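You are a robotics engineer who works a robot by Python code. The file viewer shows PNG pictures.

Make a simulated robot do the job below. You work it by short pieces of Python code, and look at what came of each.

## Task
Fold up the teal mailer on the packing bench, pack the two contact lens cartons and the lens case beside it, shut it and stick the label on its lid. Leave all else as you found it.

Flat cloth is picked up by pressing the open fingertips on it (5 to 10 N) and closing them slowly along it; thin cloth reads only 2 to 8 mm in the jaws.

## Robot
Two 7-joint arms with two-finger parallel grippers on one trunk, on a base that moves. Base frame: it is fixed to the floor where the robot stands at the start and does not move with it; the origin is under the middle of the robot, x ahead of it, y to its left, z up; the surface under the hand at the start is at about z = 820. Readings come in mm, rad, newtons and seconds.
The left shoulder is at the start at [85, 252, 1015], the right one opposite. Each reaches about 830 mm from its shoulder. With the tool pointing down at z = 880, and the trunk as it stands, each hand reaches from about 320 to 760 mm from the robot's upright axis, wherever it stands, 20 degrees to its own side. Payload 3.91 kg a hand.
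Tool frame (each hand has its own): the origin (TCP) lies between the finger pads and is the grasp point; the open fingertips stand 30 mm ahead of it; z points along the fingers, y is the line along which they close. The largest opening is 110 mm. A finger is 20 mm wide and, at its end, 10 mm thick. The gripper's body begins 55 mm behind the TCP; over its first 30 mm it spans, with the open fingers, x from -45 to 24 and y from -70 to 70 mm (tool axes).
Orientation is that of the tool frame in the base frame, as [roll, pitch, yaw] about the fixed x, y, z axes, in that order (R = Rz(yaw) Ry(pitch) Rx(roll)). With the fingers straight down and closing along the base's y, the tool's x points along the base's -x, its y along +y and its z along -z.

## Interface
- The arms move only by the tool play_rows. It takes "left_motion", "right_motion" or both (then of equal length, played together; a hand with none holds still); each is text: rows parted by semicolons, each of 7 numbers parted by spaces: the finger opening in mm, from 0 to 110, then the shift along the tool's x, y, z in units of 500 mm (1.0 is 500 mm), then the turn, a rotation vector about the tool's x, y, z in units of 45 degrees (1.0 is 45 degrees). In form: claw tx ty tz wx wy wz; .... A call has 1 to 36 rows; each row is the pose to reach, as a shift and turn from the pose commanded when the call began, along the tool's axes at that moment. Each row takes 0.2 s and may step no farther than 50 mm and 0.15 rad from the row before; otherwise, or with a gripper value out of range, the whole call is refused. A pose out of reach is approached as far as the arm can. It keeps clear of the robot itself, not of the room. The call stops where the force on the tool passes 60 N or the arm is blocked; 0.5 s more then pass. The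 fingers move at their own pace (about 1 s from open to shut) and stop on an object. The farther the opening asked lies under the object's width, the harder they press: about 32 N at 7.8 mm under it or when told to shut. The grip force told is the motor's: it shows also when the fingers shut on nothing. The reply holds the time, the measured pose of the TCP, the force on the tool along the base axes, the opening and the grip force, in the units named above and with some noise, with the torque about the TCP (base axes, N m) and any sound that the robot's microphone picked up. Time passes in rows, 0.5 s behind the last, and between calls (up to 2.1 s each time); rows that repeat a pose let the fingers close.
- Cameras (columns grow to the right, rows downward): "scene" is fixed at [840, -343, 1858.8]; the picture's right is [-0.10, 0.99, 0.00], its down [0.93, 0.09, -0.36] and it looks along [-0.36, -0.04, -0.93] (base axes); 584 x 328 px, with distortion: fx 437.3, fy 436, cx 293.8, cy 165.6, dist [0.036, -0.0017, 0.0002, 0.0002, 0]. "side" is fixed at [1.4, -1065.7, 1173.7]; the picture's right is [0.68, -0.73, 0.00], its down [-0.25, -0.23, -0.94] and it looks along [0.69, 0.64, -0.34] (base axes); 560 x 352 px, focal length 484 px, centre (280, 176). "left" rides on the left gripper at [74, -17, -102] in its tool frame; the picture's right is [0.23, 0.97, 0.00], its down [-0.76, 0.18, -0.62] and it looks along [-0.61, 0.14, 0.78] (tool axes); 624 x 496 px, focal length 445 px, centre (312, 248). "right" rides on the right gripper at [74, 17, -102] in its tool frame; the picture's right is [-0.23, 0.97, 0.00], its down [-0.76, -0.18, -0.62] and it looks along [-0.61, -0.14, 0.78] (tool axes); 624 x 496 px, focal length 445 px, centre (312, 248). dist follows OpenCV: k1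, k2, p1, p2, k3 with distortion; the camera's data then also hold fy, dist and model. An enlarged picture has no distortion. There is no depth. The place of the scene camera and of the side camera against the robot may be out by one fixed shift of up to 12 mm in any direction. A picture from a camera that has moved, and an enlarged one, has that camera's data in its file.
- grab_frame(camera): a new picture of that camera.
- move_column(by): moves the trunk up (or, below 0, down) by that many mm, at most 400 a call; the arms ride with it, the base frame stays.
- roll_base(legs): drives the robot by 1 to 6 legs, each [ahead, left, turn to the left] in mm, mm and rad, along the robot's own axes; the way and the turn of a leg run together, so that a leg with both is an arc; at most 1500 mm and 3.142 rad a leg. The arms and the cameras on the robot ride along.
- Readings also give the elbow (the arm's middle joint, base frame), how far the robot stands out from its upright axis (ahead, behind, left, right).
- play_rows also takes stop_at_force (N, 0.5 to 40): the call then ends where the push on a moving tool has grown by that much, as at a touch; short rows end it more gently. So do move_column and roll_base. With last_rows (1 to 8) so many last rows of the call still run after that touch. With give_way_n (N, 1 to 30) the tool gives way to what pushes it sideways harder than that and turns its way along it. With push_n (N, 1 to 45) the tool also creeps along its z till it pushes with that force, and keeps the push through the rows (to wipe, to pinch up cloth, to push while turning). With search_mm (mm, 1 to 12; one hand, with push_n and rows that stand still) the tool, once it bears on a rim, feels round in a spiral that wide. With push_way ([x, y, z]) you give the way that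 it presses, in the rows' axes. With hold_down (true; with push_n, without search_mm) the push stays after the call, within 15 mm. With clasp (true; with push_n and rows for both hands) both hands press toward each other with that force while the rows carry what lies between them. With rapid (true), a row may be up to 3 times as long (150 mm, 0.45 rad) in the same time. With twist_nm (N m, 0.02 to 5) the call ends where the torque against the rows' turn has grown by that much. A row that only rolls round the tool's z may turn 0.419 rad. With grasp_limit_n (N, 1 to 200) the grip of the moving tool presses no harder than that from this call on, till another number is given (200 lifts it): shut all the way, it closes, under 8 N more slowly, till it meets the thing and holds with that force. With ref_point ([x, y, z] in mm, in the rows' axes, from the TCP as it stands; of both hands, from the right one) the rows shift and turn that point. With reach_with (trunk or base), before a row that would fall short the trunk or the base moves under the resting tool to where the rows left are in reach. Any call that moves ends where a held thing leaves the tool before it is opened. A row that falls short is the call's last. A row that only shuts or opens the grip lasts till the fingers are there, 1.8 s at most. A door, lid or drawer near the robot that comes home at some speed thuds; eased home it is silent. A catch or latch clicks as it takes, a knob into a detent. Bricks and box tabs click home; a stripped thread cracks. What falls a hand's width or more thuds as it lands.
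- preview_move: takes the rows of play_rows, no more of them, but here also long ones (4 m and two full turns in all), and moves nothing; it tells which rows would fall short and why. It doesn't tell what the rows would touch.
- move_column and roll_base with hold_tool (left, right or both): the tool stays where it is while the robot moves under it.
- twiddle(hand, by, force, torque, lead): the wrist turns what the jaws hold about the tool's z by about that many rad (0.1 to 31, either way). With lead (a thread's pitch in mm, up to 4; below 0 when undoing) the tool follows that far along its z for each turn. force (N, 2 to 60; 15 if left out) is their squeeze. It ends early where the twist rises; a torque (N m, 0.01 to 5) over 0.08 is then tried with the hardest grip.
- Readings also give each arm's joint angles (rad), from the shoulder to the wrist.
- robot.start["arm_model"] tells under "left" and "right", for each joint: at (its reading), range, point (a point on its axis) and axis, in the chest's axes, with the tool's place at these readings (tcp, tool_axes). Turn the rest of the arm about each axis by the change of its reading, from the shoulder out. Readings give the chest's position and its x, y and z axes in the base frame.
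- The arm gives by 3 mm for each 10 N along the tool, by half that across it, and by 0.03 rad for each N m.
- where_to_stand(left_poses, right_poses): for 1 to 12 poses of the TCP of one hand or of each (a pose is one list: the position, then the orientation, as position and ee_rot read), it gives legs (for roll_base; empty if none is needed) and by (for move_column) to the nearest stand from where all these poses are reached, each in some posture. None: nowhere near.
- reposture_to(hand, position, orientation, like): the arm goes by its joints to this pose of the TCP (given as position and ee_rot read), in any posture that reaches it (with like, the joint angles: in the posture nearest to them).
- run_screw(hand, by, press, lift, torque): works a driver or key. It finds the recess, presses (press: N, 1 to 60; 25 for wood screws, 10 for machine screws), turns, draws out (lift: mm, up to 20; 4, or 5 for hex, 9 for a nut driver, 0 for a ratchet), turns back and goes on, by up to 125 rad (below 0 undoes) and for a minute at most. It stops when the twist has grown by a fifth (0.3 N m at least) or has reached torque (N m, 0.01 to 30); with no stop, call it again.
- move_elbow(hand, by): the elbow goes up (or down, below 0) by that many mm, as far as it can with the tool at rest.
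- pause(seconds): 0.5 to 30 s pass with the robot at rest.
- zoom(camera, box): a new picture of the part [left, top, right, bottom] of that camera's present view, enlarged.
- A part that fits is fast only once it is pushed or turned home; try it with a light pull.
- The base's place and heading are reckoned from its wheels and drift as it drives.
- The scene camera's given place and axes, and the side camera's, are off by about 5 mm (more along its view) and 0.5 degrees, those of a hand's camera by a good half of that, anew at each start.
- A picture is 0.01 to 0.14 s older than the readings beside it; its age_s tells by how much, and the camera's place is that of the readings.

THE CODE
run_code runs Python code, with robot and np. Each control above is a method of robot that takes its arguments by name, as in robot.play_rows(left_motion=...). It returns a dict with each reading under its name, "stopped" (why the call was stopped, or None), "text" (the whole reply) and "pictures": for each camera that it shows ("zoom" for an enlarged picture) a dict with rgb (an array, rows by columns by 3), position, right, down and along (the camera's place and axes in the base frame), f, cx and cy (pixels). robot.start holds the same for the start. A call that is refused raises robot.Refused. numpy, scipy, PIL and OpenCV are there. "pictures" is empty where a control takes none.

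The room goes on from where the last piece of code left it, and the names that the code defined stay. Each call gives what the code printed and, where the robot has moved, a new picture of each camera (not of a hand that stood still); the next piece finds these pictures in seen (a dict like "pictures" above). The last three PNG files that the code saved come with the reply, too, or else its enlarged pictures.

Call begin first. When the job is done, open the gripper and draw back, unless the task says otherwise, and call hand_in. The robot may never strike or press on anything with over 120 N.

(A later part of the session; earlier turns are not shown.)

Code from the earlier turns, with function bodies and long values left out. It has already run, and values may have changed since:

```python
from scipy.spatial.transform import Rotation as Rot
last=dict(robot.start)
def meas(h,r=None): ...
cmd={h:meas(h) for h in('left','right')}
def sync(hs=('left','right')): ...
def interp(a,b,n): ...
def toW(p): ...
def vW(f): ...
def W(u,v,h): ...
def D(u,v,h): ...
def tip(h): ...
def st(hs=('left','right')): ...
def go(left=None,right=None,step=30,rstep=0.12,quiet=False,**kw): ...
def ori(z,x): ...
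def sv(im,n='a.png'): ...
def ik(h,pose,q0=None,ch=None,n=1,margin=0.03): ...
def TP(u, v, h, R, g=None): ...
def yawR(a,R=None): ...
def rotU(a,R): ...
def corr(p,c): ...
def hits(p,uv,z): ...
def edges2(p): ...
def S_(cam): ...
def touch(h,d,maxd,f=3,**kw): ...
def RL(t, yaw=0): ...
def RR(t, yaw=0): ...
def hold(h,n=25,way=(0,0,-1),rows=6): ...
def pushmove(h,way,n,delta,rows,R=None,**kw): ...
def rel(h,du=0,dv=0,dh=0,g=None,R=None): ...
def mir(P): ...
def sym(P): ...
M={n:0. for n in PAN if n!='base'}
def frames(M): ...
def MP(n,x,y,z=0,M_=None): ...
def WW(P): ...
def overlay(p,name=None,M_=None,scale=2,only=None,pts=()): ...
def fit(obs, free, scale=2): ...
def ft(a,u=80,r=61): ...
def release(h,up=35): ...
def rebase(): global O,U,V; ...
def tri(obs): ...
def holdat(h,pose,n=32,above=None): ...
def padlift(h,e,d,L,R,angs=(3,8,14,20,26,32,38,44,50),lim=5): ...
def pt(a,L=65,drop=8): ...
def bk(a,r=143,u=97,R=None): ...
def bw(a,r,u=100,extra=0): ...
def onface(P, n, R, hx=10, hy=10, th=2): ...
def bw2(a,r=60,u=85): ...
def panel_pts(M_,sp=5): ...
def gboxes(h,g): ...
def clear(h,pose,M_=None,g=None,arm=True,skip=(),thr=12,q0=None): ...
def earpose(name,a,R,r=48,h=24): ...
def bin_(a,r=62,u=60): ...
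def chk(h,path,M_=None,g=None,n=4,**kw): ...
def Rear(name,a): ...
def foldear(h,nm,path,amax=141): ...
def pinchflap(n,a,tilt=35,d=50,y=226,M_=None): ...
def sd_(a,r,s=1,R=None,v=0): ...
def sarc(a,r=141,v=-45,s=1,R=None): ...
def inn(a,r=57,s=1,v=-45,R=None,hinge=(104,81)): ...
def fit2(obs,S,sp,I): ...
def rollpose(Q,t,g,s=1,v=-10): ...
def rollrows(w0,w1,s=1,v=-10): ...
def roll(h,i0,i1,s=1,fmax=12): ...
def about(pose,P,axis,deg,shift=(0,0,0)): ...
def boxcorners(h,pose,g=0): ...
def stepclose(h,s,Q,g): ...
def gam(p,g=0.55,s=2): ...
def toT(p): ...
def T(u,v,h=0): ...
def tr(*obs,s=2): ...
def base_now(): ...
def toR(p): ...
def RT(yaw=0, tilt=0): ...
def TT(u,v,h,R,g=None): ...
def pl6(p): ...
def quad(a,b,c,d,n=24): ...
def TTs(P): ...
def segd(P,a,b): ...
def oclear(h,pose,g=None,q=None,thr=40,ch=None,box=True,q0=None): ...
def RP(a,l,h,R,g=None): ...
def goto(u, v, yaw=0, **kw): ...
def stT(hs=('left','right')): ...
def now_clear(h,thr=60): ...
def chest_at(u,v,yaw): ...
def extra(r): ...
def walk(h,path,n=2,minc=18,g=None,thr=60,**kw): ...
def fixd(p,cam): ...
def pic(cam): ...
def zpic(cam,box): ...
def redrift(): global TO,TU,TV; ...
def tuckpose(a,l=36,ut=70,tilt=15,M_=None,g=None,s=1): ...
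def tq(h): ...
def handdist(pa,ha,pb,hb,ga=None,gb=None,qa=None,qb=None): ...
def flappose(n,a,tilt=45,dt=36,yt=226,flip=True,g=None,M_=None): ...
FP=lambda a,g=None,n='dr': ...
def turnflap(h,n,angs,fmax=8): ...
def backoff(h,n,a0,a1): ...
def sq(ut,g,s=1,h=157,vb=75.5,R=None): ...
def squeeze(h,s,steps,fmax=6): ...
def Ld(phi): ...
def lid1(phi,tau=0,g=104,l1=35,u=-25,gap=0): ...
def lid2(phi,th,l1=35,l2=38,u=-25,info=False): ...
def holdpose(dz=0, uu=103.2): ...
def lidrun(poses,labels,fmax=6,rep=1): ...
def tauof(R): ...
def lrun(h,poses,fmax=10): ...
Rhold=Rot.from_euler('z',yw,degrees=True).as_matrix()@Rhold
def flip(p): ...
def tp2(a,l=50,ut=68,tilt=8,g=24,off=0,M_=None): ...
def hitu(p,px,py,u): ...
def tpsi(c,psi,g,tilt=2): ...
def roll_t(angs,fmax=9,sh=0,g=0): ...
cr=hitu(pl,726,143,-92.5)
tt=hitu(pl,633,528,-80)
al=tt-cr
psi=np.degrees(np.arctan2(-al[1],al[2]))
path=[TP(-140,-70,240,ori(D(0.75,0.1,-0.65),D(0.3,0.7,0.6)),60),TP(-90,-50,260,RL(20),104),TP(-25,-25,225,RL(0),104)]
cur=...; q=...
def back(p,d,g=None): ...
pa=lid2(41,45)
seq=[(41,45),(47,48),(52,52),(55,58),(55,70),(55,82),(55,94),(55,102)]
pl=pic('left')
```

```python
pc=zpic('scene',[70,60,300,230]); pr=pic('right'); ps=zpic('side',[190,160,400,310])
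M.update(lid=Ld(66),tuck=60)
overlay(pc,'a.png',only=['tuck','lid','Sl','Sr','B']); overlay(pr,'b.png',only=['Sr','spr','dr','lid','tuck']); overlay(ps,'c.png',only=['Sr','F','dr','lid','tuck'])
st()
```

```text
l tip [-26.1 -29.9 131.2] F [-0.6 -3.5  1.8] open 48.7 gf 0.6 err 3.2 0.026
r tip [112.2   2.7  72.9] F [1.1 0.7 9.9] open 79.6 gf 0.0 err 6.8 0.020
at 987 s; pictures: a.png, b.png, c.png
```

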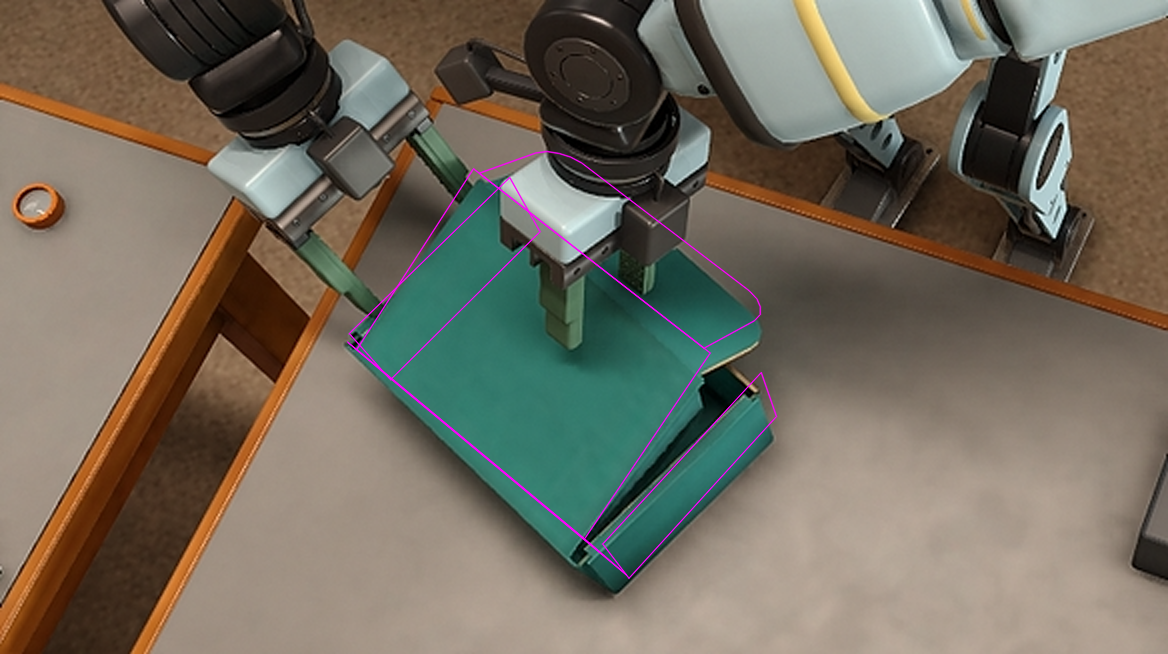

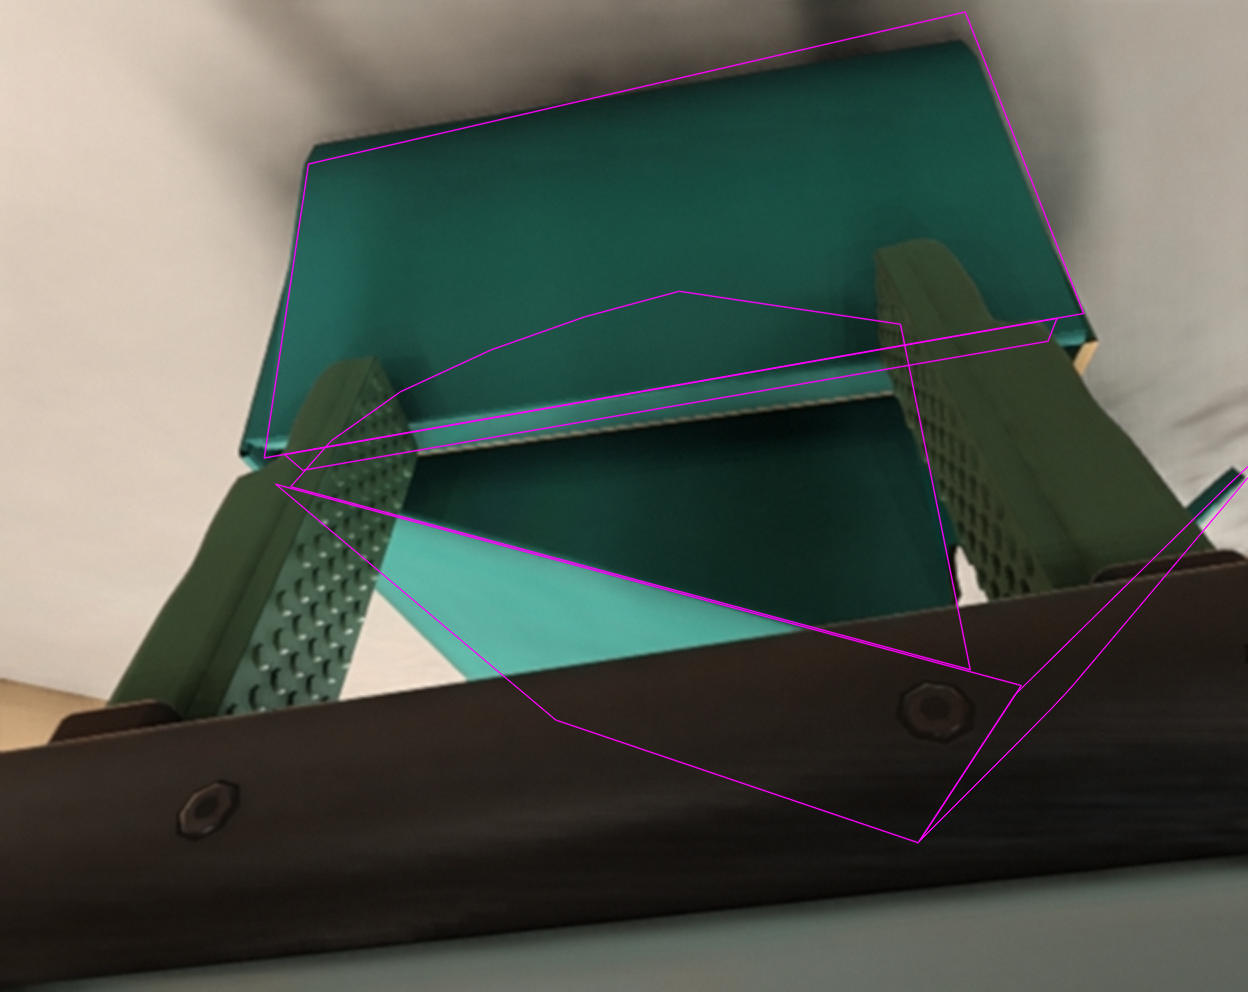

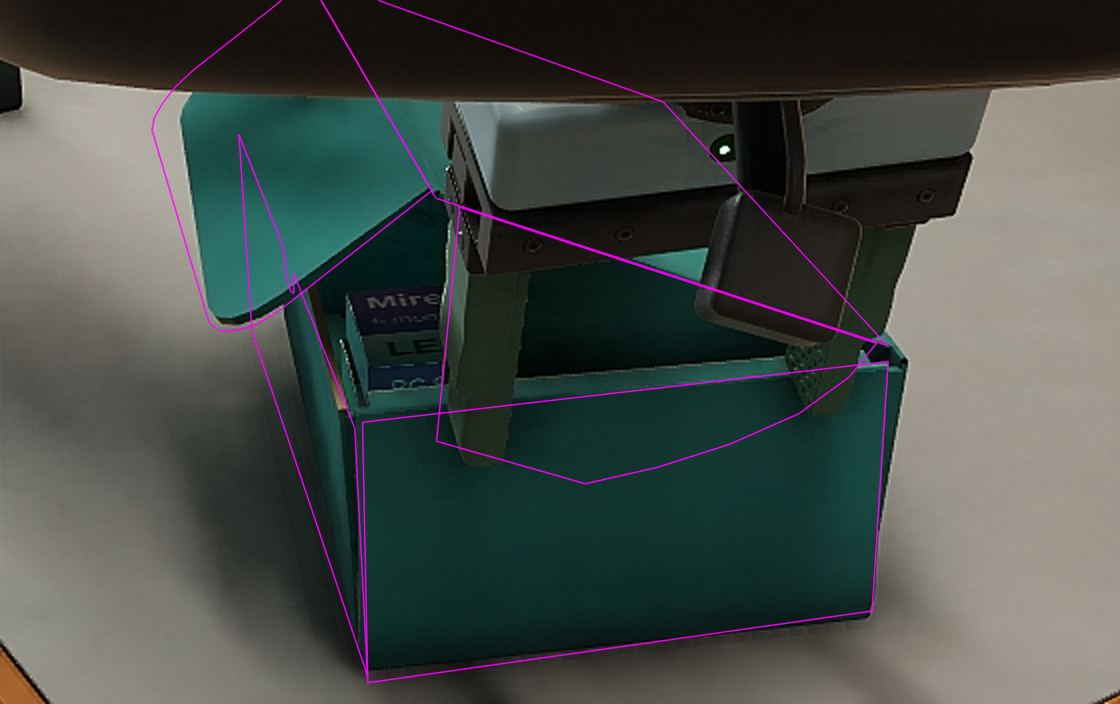

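```python
p=cmd['left']
lrun('left',[(p[0]+D(0,-4,12),p[1],52),(p[0]+D(0,-8,35),p[1],56),(p[0]+D(0,-8,70),p[1],56)],fmax=8)
r=go(right=[rel('right',1,0,9),rel('right',4,0,16),rel('right',18,0,26),rel('right',35,0,36)],step=6)
r=go(left=[TP(-170,-20,230,RL(25),20)])
pc=zpic('scene',[70,60,300,230]); pr=pic('right'); pl=pic('left')
sv(gam(pc,0.6,2),'a.png'); sv(gam(pl,0.6,2),'c.png')
```

```text
[-26.7 -31.5 141.4] tau 19.8 F [-0.8  0.8 -0.1] 51.8 [ 2.44  0.38 -2.09  1.8  -1.56  1.   -0.38] | other [ 1.2 -0.2 10.9]
[-25.2 -37.9 162.6] tau 19.8 F [-1.1  0.  -0.5] 55.5 [ 2.48  0.4  -2.06  1.82 -1.53  1.03 -0.39] | other [ 0.4 -1.2 11.2]
[-27.1 -39.4 198.4] tau 19.9 F [ 0.2 -0.3 -0.4] 55.5 [ 2.54  0.42 -2.03  1.81 -1.45  1.08 -0.44] | other [ 0.4 -0.5 10.3]
r tip [148.    1.3 104.8] F [-0.9  0.3 -0.8] open 79.8 gf 0.1 err 2.8 0.007
l tip [-172.6  -22.5  227.3] F [ 0.8 -0.7  0.5] open 19.6 gf 0.1 err 5.4 0.030
at 994 s; pictures: scene, right, left, side, a.png, c.png
```

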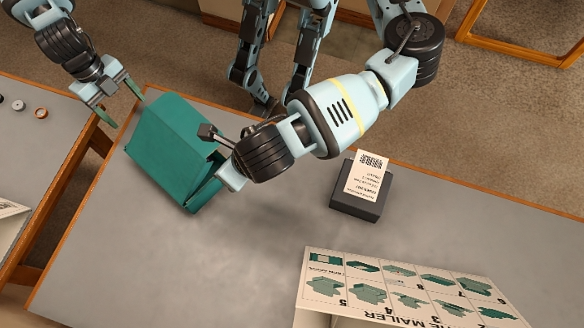

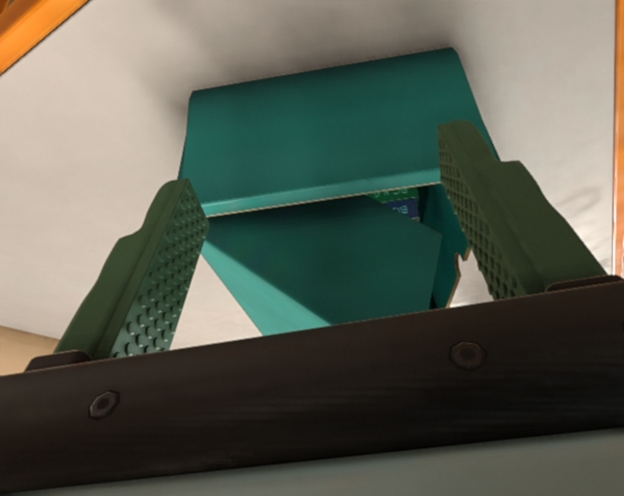

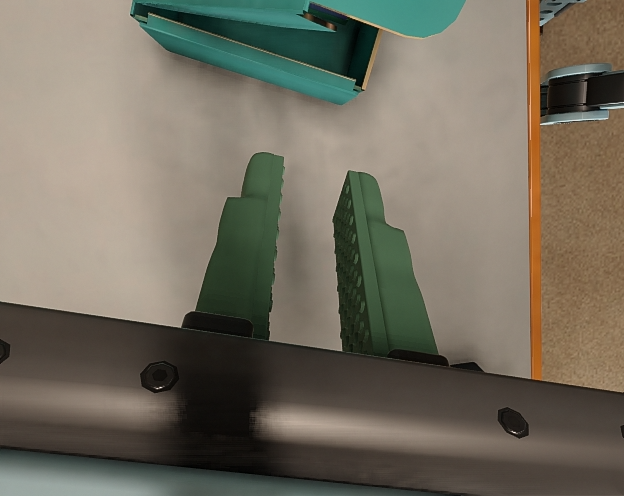

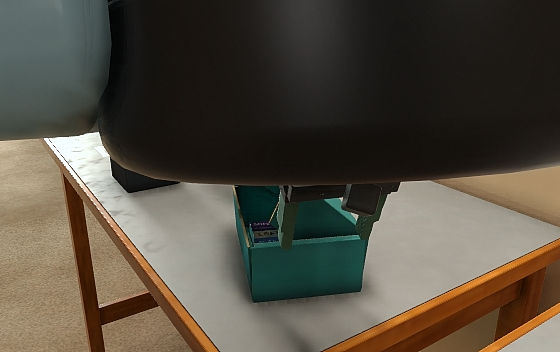

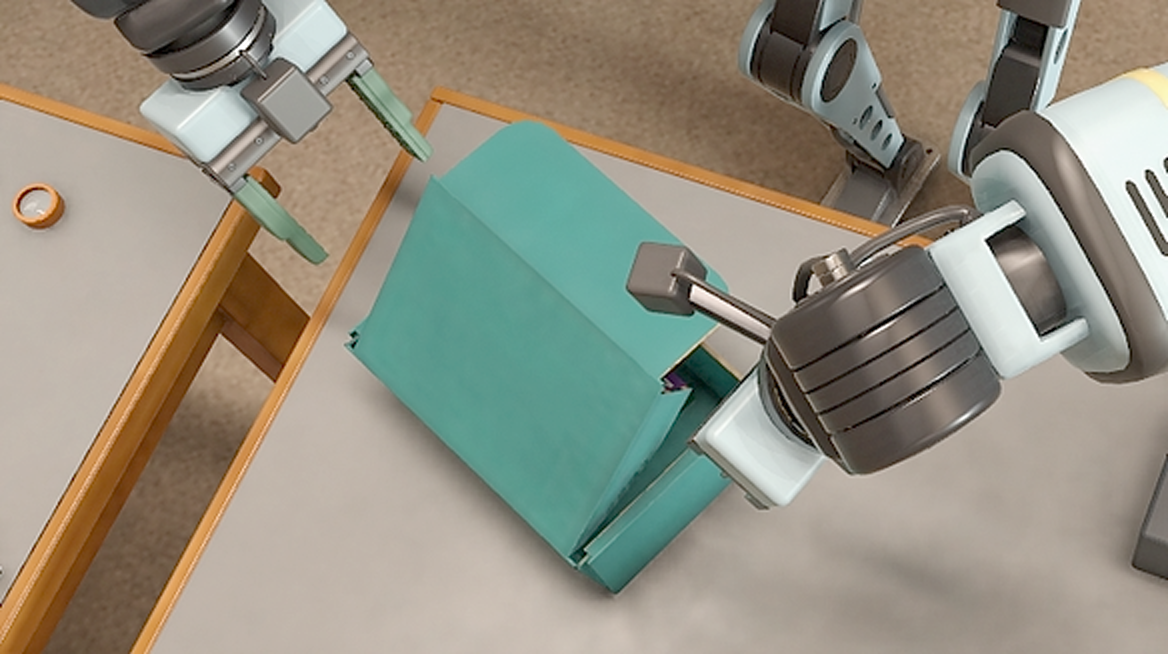

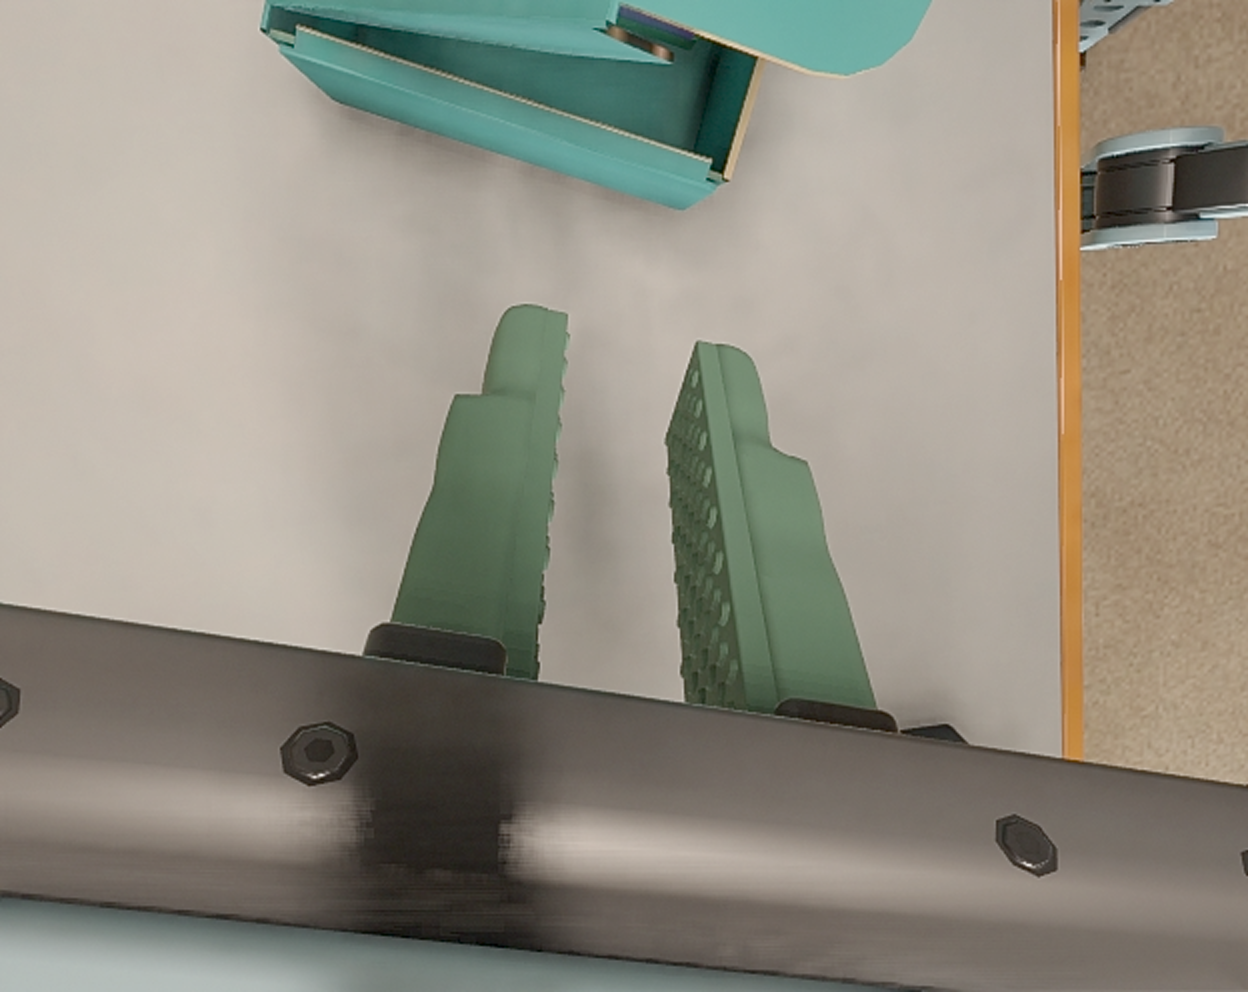

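```python
sync()
M.update(lid=Ld(45),tuck=55,B=87)
obs=[(pc,'lid',98,282,433,177),(pc,'lid',-98,282,660,385),(pc,'Sr',185.5,71,347,345),(pc,'Sl',-109,71,615,594),(pl,'F',-106,-143.5,727,179),(pl,'Sl',-109,-70.5,686,207),(pl,'Sl',-109,71,333,100),(pl,'lid',-98,282,612,10),(pr,'Sr',109,71,386,185),(pr,'Sr',109,-70.5,902,97)]
fit(obs,['u','v','yaw','lid'])
c0=MP('B',-90,110); print(c0)
Rp=rotU(8,RL(22))
a=TP(c0[0],c0[1]+30,130,Rp,0); b=TP(c0[0],c0[1]+24,42,Rp,0); c=TP(-111,20+12,42,Rp,0)
path=[TP(-150,70,210,Rp,0),a,b,c]
q=np.array(last['left_joint angles']); cur=cmd['left']
for w in path:
    for p in interp(cur,w[:2],2):
        s=ik('left',p,q0=q)
        if not s: print('noIK'); continue
        q=s[0][0]; print(toW(p[0]+30*p[1][:,2]).round(),np.round(q,2),oclear('left',p+(w[2],),q=q,thr=80,box=False)[:3],clear('left',p+(0,),q0=q,thr=25)[:3])
    cur=w[:2]
```

```text
{'u': -2.9, 'v': 6.9, 'yaw': -3.7, 'lid': 49.2} res 13.4
[-87.57996545  84.63154964  41.50919142]
[-161.   24.  219.] [ 2.28  0.57 -1.83  1.09 -0.93  1.39 -1.33] [] []
[-150.   70.  210.] [ 2.23  0.42 -1.83  0.87 -0.95  1.37 -1.41] [] []
[-119.   92.  170.] [ 2.15  0.3  -1.83  0.74 -0.96  1.33 -1.44] [] []
[-88. 115. 130.] [ 2.06  0.13 -1.83  0.5  -0.95  1.32 -1.52] [] []
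[-88. 112.  86.] [ 1.99  0.14 -1.84  0.52 -0.97  1.25 -1.53] [] [(13.6, 'tipA', 'B'), (13.9, 'tipA', 'lid'), (16.5, 'tipA', 'eBl')]
[-88. 109.  42.] [ 1.92  0.13 -1.84  0.48 -0.97  1.2  -1.57] [] [(-2.8, 'body', 'dl'), (-2.2, 'body', 'lid'), (0.0, 'finA', 'B')]
[-99.  70.  42.] [ 1.98  0.35 -1.89  0.92 -1.02  1.07 -1.4 ] [] [(-8.0, 'finB', 'Sl'), (-7.2, 'finA', 'Sl'), (-5.9, 'tipB', 'Sl')]
[-111.   32.   42.] [ 2.03  0.5  -1.93  1.19 -1.07  0.99 -1.3 ] [] [(-5.8, 'tipA', 'eBl'), (-4.7, 'tipA', 'Sl'), (-4.5, 'tipB', 'Sl')]
at 994 s; pictures: none, as the robot has not moved
```

```python
Rp=rotU(2,RL(35))
a=TP(-120,c0[1]+32,130,Rp,0); b=TP(-82,c0[1]+24,45,Rp,0); c=TP(-104,20+11,45,yawR(12,Rp),0)
path=[TP(-150,70,210,Rp,0),a,b,c]
q=np.array(last['left_joint angles']); cur=cmd['left']; ok=True
for w in path:
    for p in interp(cur,w[:2],2):
        s=ik('left',p,q0=q)
        if not s: print('noIK'); ok=False; continue
        q=s[0][0]; print(toW(p[0]+30*p[1][:,2]).round(),np.round(q,2),oclear('left',p+(w[2],),q=q,thr=80,box=False)[:3],clear('left',p+(0,),q0=q,thr=25)[:3])
    cur=w[:2]
```

```text
[-161.   24.  219.] [ 2.23  0.55 -1.8   0.97 -0.83  1.46 -1.4 ] [] []
[-150.   70.  210.] [ 2.13  0.3  -1.76  0.48 -0.77  1.59 -1.6 ] [] []
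noIK
noIK
noIK
noIK
[-93.  70.  45.] [ 1.9   0.34 -1.8   0.76 -0.82  1.16 -1.48] [] [(-6.7, 'finA', 'Sl'), (-6.7, 'finB', 'Sl'), (-6.4, 'finA', 'eBl')]
[-104.   31.   45.] [ 1.96  0.55 -1.86  1.16 -0.88  0.96 -1.26] [] [(-5.5, 'tipA', 'Sl'), (-5.3, 'tipB', 'Sl'), (-5.0, 'tipA', 'eBl')]
at 994 s; pictures: none, as the robot has not moved
```

```python
yw=M['yaw']; Rhold=Rot.from_euler('z',yw,degrees=True).as_matrix()@Rhold
rebase(); print('box T',toT(W(0,0,0)).round(), 'robot',toR(W(0,0,0)).round())
def hp(dz,uu=103.2,g=98): return holdpose(dz,uu)[:2]+(g,)
s=ik('right',hp(0)[:2]); print('hold',np.round(s[0][0],2), clear('right',hp(10)))
r=go(right=[hp(25,125),hp(10,106)],step=10)
pr=pic('right'); overlay(pr,'a.png',only=['Sr','spr','Ir','dr','lid'])
```

```text
box T [-195.  189.    0.] robot [580.  39.   0.]
hold [ 2.1   0.53 -1.87  1.63 -1.4   0.93  2.87] [(4.4, 'tipB', 'dr'), (4.8, 'tipB', 'lid'), (8.8, 'tipA', 'spr'), (8.8, 'tipB', 'spr'), (9.3, 'tipA', 'Sr')]
r tip [114.6  -2.1  86.7] F [ 0.3 -0.1  0.2] open 97.8 gf 0.1 err 2.4 0.008
at 996 s; pictures: scene, right, side, a.png
```

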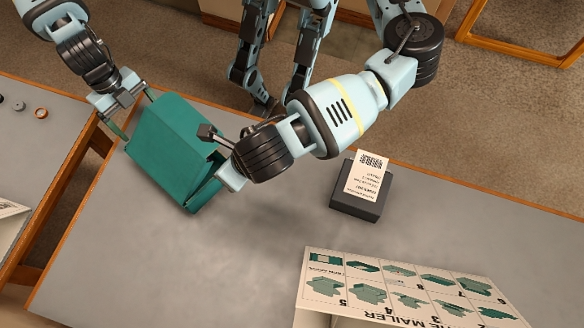

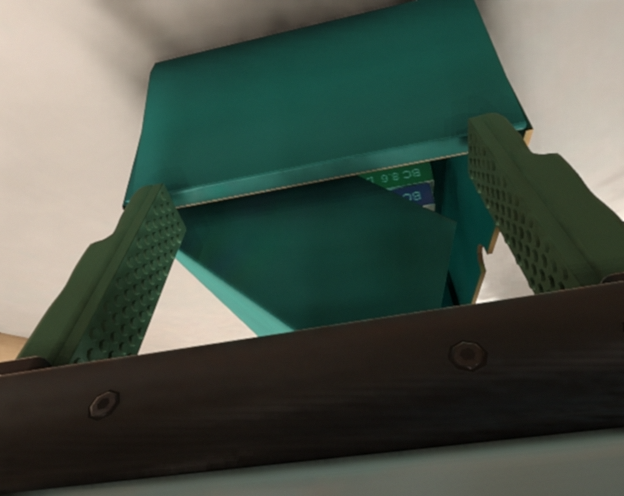

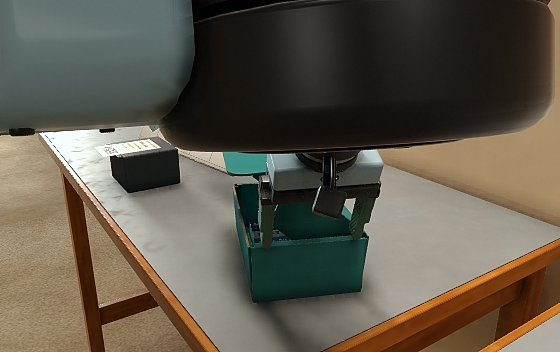

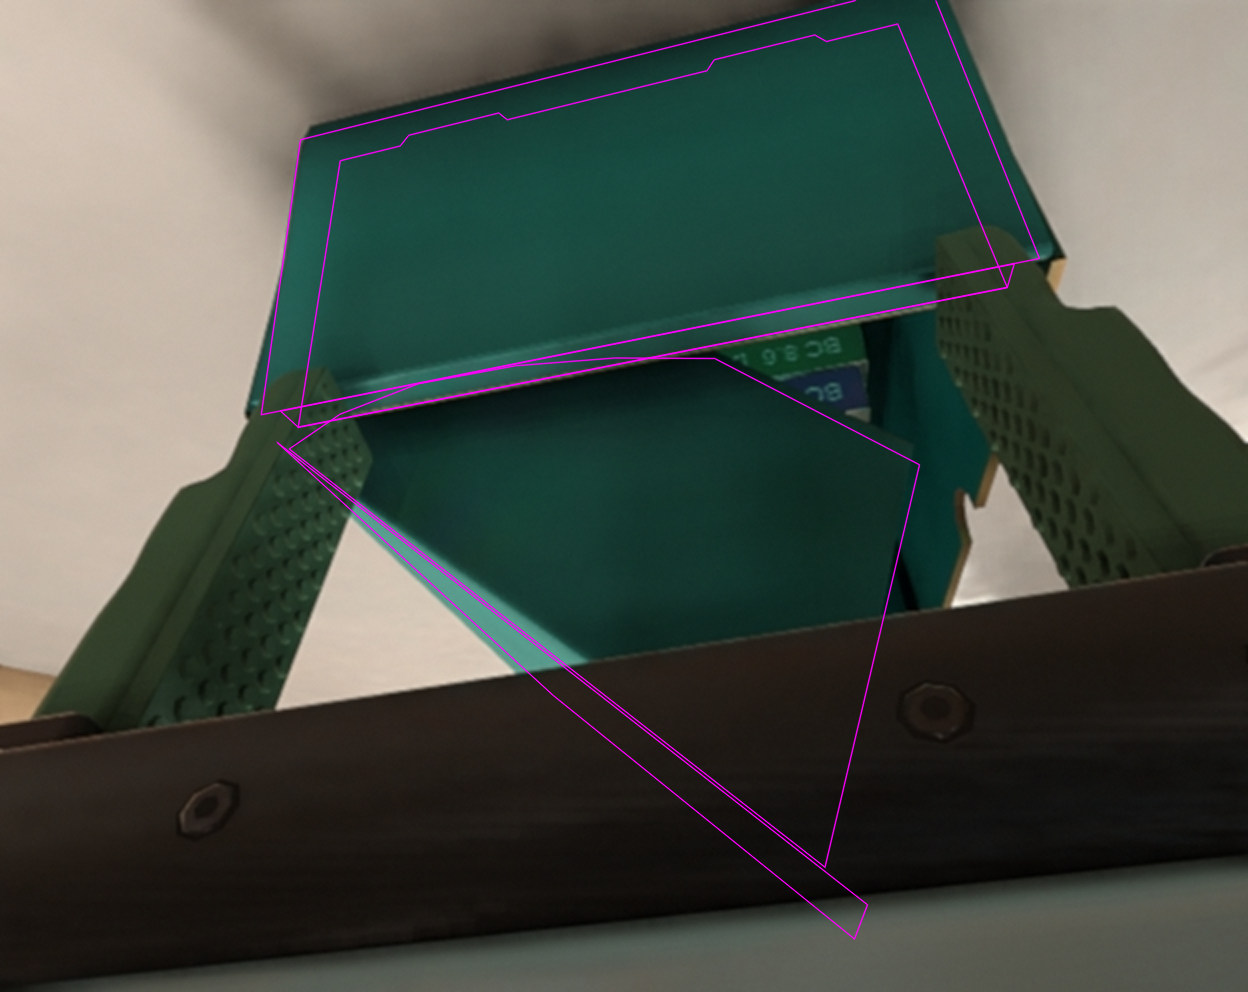

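```python
r=go(right=[hp(5,103.7)],step=5)
r=touch('right',D(0,0,-1),14,f=4)
for dz in (3,3,2,2,2,2,2):
    r=go(right=[rel('right',0,0,-dz)]*3,step=3,quiet=True); print(tip('right').round(1),vW(last['right_force']).round(1),vW(last['right_ft_torque']).round(2))
    if last['right_force'][2]>22 or r['stopped']: break
st()
```

```text
r tip [113.2  -0.9  82. ] F [0.  0.1 0.6] open 97.8 gf 0.0 err 1.6 0.008
  >> ["stopped in row 5 (right hand): the force on the tool changed by as much as was asked; the commanded pose now lies on the row's line, as far along as the tool got"]
STOPPED stopped in row 5 (right hand): the force on the tool changed by as much as was asked; the commanded pose now lies on the row's line, as far along as the tool got
r tip [113.7  -0.3  75.2] F [1.4 0.1 0.2] open 97.7 gf 0.0 err 0.0 0.000
[113.4  -0.2  75.1] [0.4 0.1 5.6] [-0.07  0.07  0.  ]
[111.9  -1.3  75.1] [ 0.9 -0.5 10.8] [0.1  0.18 0.02]
[111.8  -1.2  74.9] [ 0.8 -3.1 13.9] [0.01 0.16 0.01]
[111.8  -1.2  74.9] [ 0.7 -1.6 17.2] [-0.04  0.24  0.05]
[111.8  -1.3  74.8] [ 1.3 -3.1 21.2] [-0.08  0.36 -0.03]
OFF TARGET
r tip [111.7  -1.2  74.8] F [ 2.8 -1.9 22.3] open 97.7 gf 0.0 err 13.4 0.021
[111.7  -1.2  74.8] [ 2.8 -1.9 22.3] [-0.13  0.33  0.08]
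l tip [-166.6  -40.1  229.9] F [-0.2 -0.5  0.3] open 19.6 gf 0.1 err 2.7 0.001
r tip [111.7  -1.2  74.8] F [ 2.8 -1.9 22.3] open 97.7 gf 0.0 err 0.0 0.000
at 1003 s; pictures: scene, right, side
```

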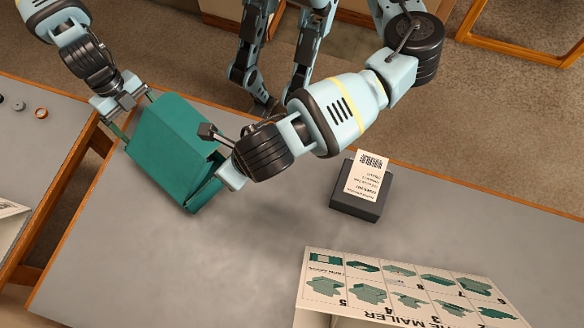

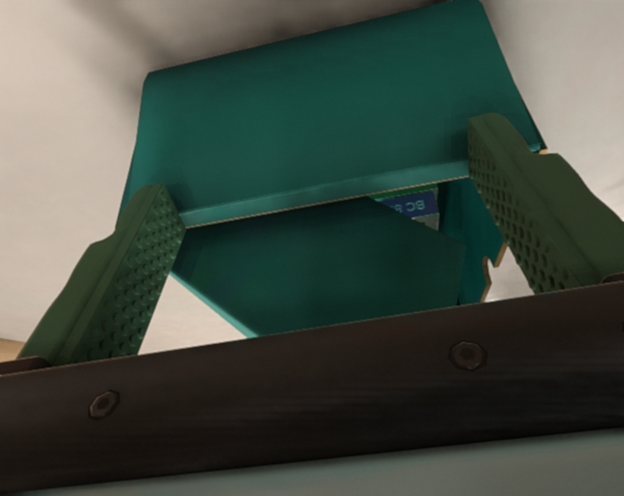

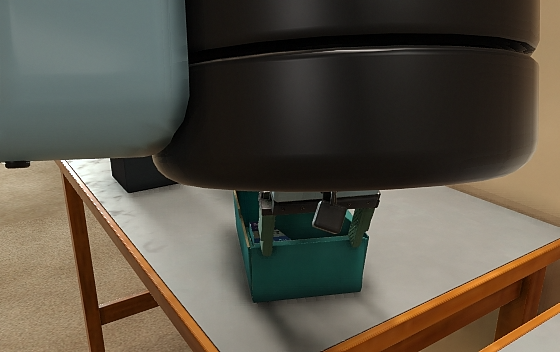

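```python
M['B']=86.2; M['lid']=Ld(46); M['tuck']=55
UU=-3; L2=48
def l2p(ph,th,info=False): return lid2(ph,th,l1=35,l2=L2,u=UU,info=info)
qr=np.array(last['right_joint angles'])
for ph,th in ((47,55),(55,58),(55,80),(55,106),(62,106),(68,106)): 
    p=l2p(ph,th,info=True); s=ik('left',p[:2],q0=[2.45,0.26,-1.93,1.35,-1.09,1.45,-0.8]); 
    print('    ',np.round(s[0][0],2) if s else None, handdist(p,'left',meas('right'),'right',ga=p[2],qa=s[0][0],qb=qr))
pa=l2p(48,55)
go(left=[TP(-100,-40,235,RL(10),pa[2]),(back(pa,40)[0]+D(-15,0,0),pa[1],pa[2])]); 
lrun('left',[back(pa,14)],fmax=4)
pl=pic('left'); overlay(pl,'a.png',only=['tuck','dl','lid','F'])
```

```text
47 55 g 75.3 tau -11.0 P2 [-70.9 161.4] tuck tip [-90.3 157.3]
     [ 2.28  0.13 -1.97  1.14 -1.05  1.53 -0.94] 49
55 58 g 74.4 tau -1.2 P2 [-80.4 137.9] tuck tip [-98.7 130.2]
     [ 2.33  0.23 -2.    1.42 -1.18  1.31 -0.78] 48
55 80 g 66.3 tau 12.2 P2 [-70.8 122.4] tuck tip [-84.9 108.3]
     [ 2.39  0.3  -2.06  1.65 -1.4   1.07 -0.57] 48
55 106 g 53.8 tau 29.0 P2 [-53.1 110.3] tuck tip [-59.6  91.5]
     [ 2.46  0.32 -2.19  1.88 -1.83  0.86 -0.16] 52
62 106 g 53.8 tau 36.0 P2 [-56.2  94.4] tuck tip [-60.3  74.9]
     [ 2.45  0.33 -2.24  1.98 -2.13  0.85  0.1 ] 56
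68 106 g 53.8 tau 42.0 P2 [-57.3  80.6] tuck tip [-59.3  60.8]
     [ 2.38  0.35 -2.24  2.04 -2.38  0.93  0.26] 54
l tip [-19.2 -26.8 193.9] F [-0.1 -0.4  0. ] open 75.3 gf 0.0 err 2.8 0.010
[ -2.8 -32.7 166.9] tau -9.6 F [ 0.  -0.7  0.6] 75.3 [ 2.31  0.13 -1.96  1.16 -1.05  1.53 -0.92] | other [ 1.8 -2.3 22.5]
at 1006 s; pictures: scene, left, side, a.png
```

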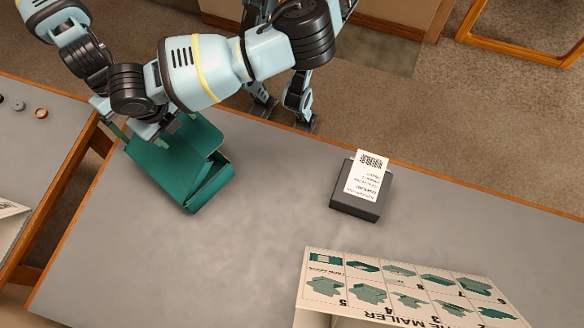

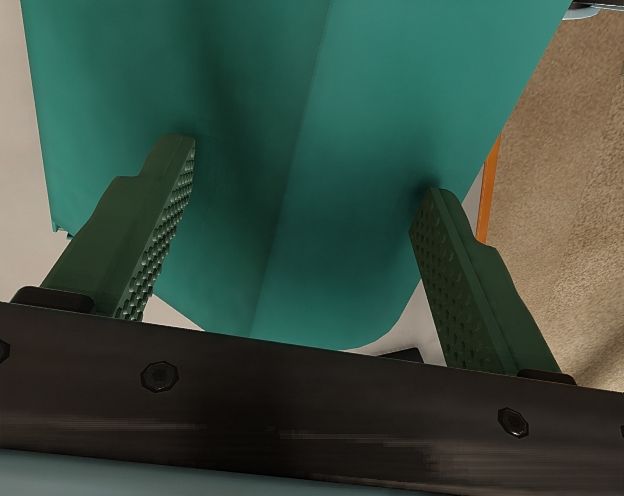

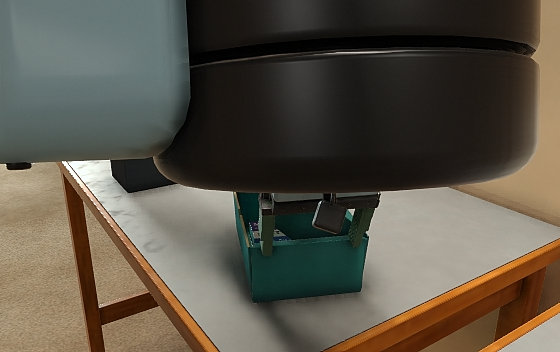

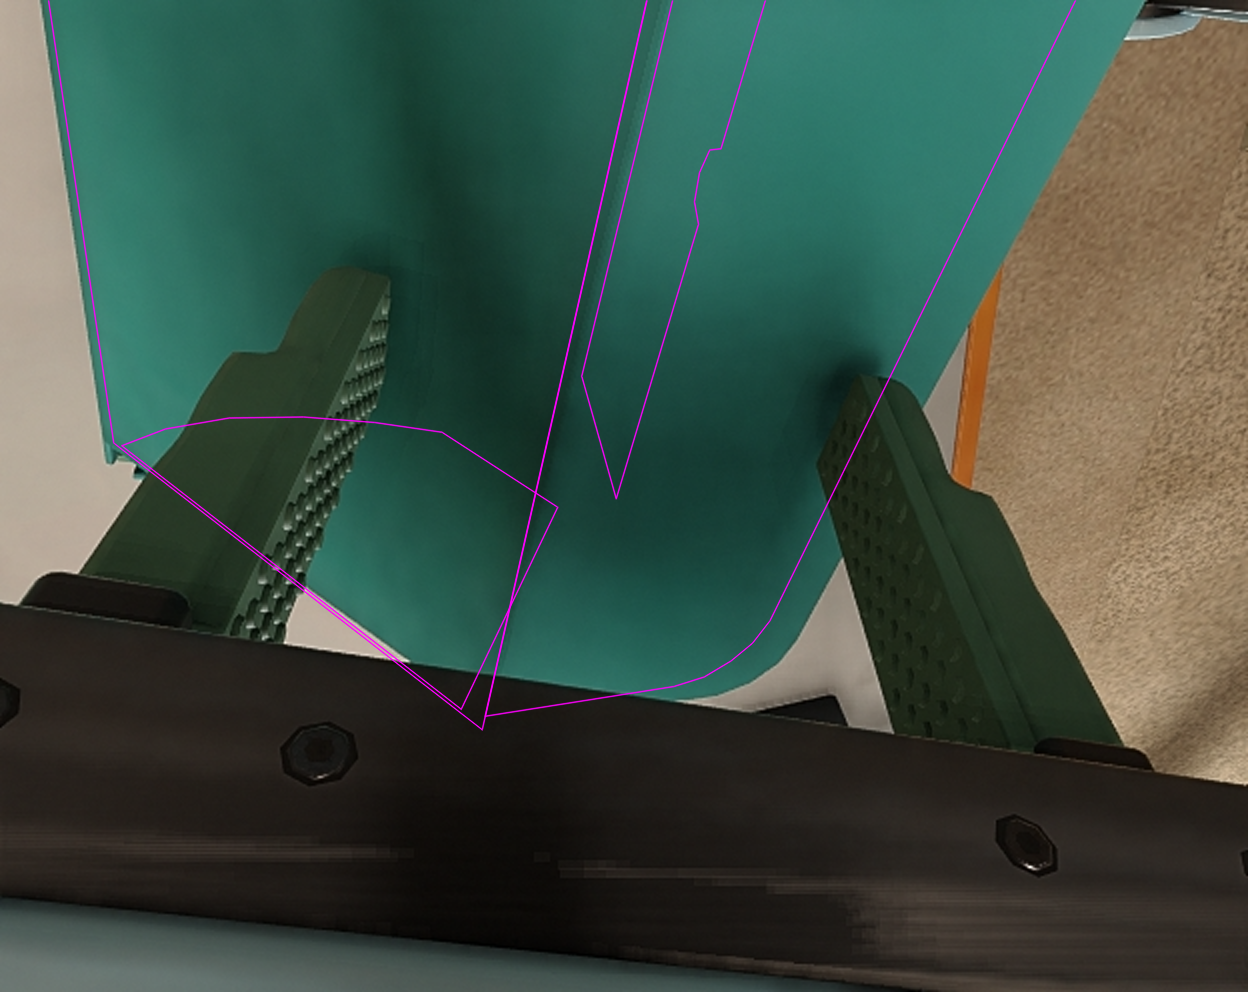

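```python
seq=[(48,47),(52,50),(54,56),(54,64),(54,72)]
lidrun([l2p(*s) for s in seq],seq,fmax=7,rep=1)
pl=pic('left'); M.update(lid=Ld(54),tuck=72); overlay(pl,'a.png',only=['tuck','lid'])
ps=zpic('side',[190,130,400,280]); overlay(ps,'c.png',only=['F','lid','tuck'])
```

```text
(48, 47) [ -3.4 -33.7 156.2] F [0.  0.  0.2] 77.4 0.0 hold [ 2.4 -0.8 21.9] [111.9  -1.2  74.7]
(52, 50) [ -4.5 -39.7 147.2] F [ 0.2 -1.2  0.6] 76.9 0.4 hold [ 1.3 -2.6 20.7] [111.8  -1.1  74.7]
(54, 56) [ -3.7 -42.2 140.1] F [-0.9 -0.   0.7] 75.0 0.2 hold [ 1.6 -2.1 21.4] [111.8  -1.1  74.7]
(54, 64) [ -3.7 -40.7 137.5] F [0.4 0.1 0.3] 72.2 0.6 hold [ 1.9 -1.1 21.7] [111.8  -1.1  74.7]
(54, 72) [ -3.4 -39.4 135.3] F [-0.3 -1.   0.5] 70.2 0.4 hold [ 1.7 -0.9 22.2] [111.8  -1.1  74.7]
at 1012 s; pictures: scene, left, side, a.png, c.png
```

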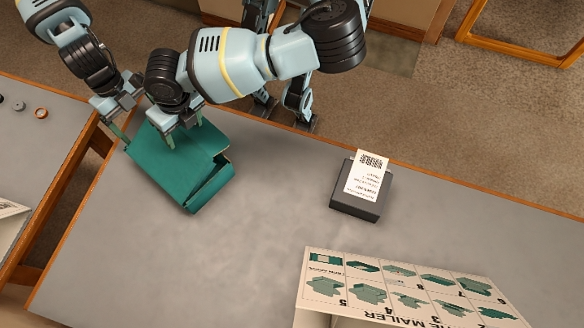

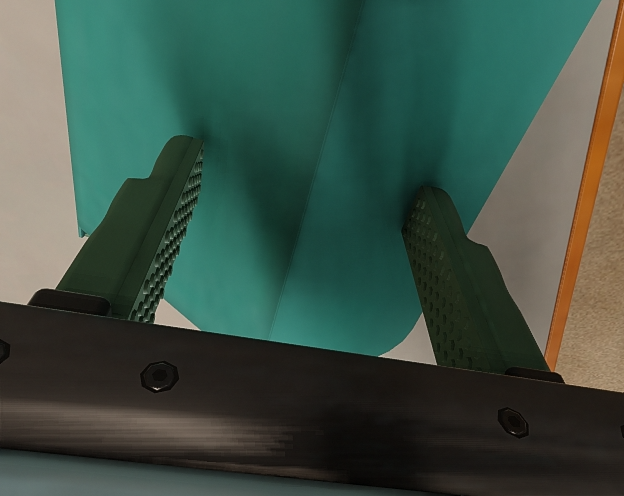

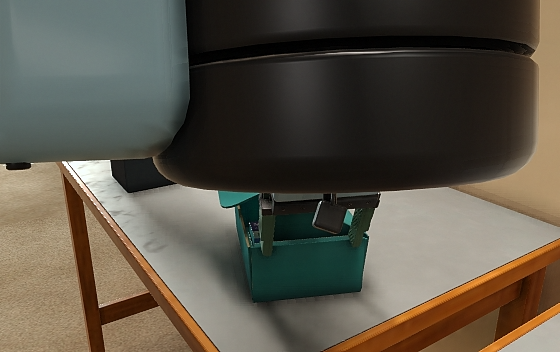

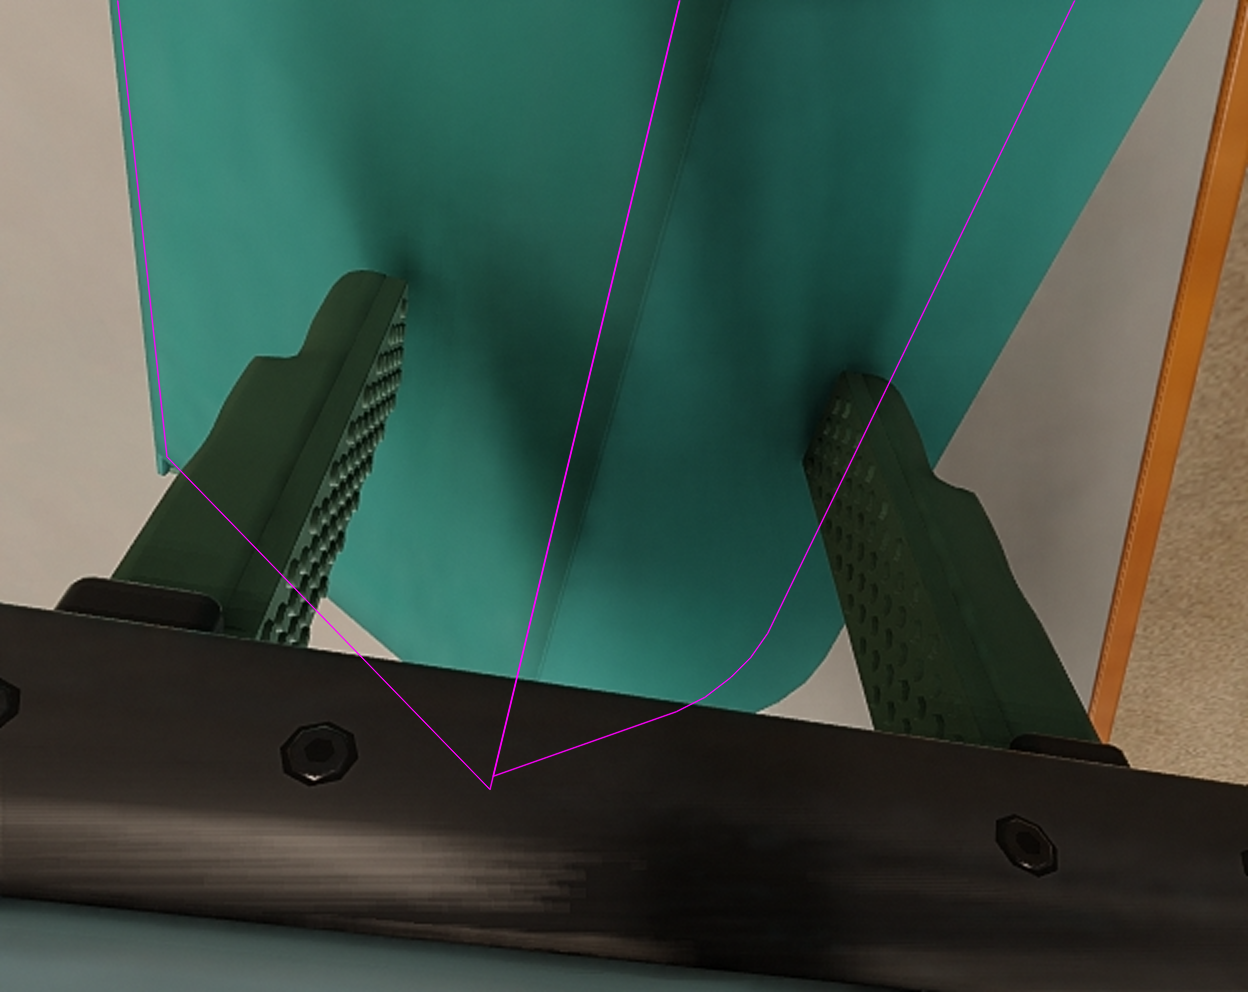

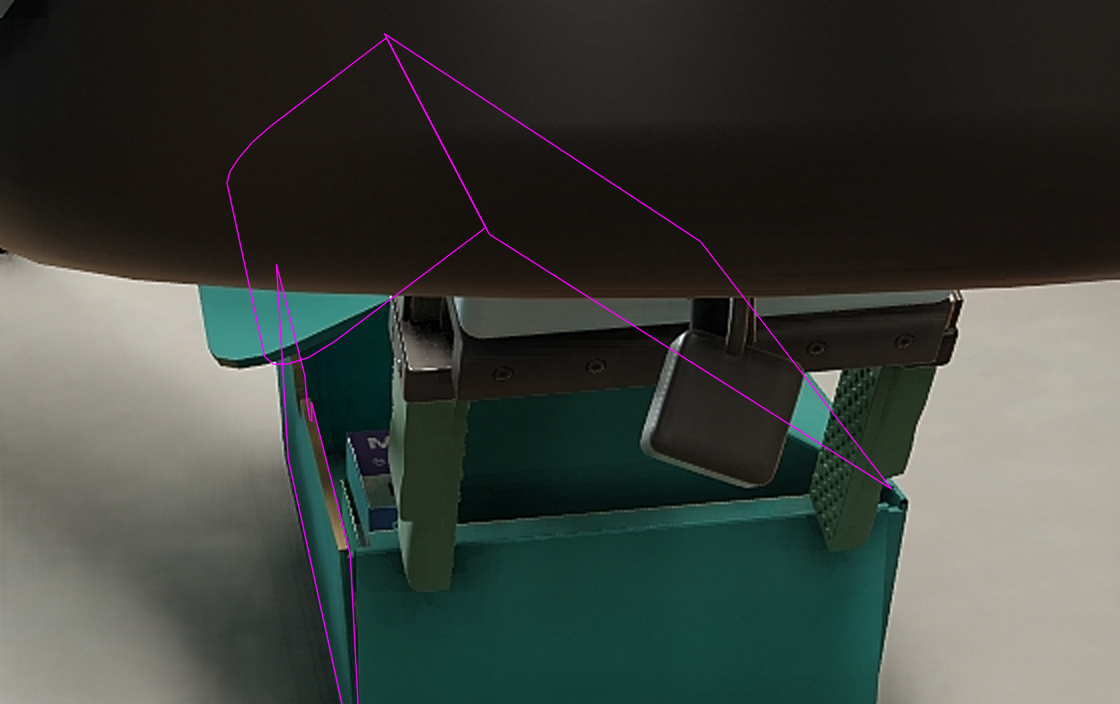

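```python
def lid3(ph,th,d=8,l1=40,u=None,gap=0,info=False):
    u=UU if u is None else u
    m=dict(M,lid=Ld(ph),tuck=th); B=MP('lid',0,282-l1,-2,m); T_=MP('tuck',0,350,-1.5,m); e=(B-T_)[1:]
    L=np.hypot(*e); tau=np.arctan2(e[1],e[0])+np.arcsin(d/L); g=float(L*np.cos(np.arcsin(d/L)))+gap
    yv=np.array([0,np.cos(tau),np.sin(tau)]); zv=np.array([0,np.sin(tau),-np.cos(tau)]); c=B-yv*g/2; c[0]=u
    if info: print(ph,th,'g',round(g,1),'tau',round(np.degrees(tau),1),'T',T_[1:].round(1),'outer corner',(B-yv*(g+10))[1:].round(1))
    return TP(*c,rotU(np.degrees(tau),RL(0)),g)
for s in ((57,48),(57,60),(56,75),(55,90),(54,104)): lid3(*s,info=True)
seq=[lid1(57,-2,76,l1=38,u=UU),lid1(57,-10,90,l1=40,u=UU),lid1(57,-10,109,l1=40,u=UU)]
lidrun(seq,['a','b','c'],fmax=7)
pl=pic('left'); M.update(lid=Ld(57),tuck=50); overlay(pl,'a.png',only=['tuck','lid'])
ps=zpic('side',[190,130,400,280]); overlay(ps,'c.png',only=['F','lid','tuck'])
```

```text
57 48 g 99.9 tau 2.3 T [-104.   134.8] outer corner [-113.7  126.4]
57 60 g 95.5 tau 10.4 T [-99.2 121.5] outer corner [-107.6  111.8]
56 75 g 88.6 tau 19.9 T [-89.  109.6] outer corner [-95.7  98.6]
55 90 g 80.5 tau 30.0 T [-75.7 100.2] outer corner [-80.3  88.3]
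54 104 g 71.9 tau 40.2 T [-61.   94.5] outer corner [-63.5  82. ]
a [ -3.4 -42.5 132.7] F [ 0.3 -0.1  1.3] 76.0 0.1 hold [ 2.1 -1.  20.8] [111.8  -1.1  74.7]
b [ -2.6 -47.4 139.2] F [0.2 0.5 0.2] 90.1 0.1 hold [ 2.  -2.3 21.7] [111.8  -1.   74.8]
c [ -4.2 -56.9 140.8] F [-0.1  1.   1.3] 108.9 0.1 hold [ 2.  -2.6 22.4] [111.8  -1.   74.7]
at 1015 s; pictures: scene, left, side, a.png, c.png
```

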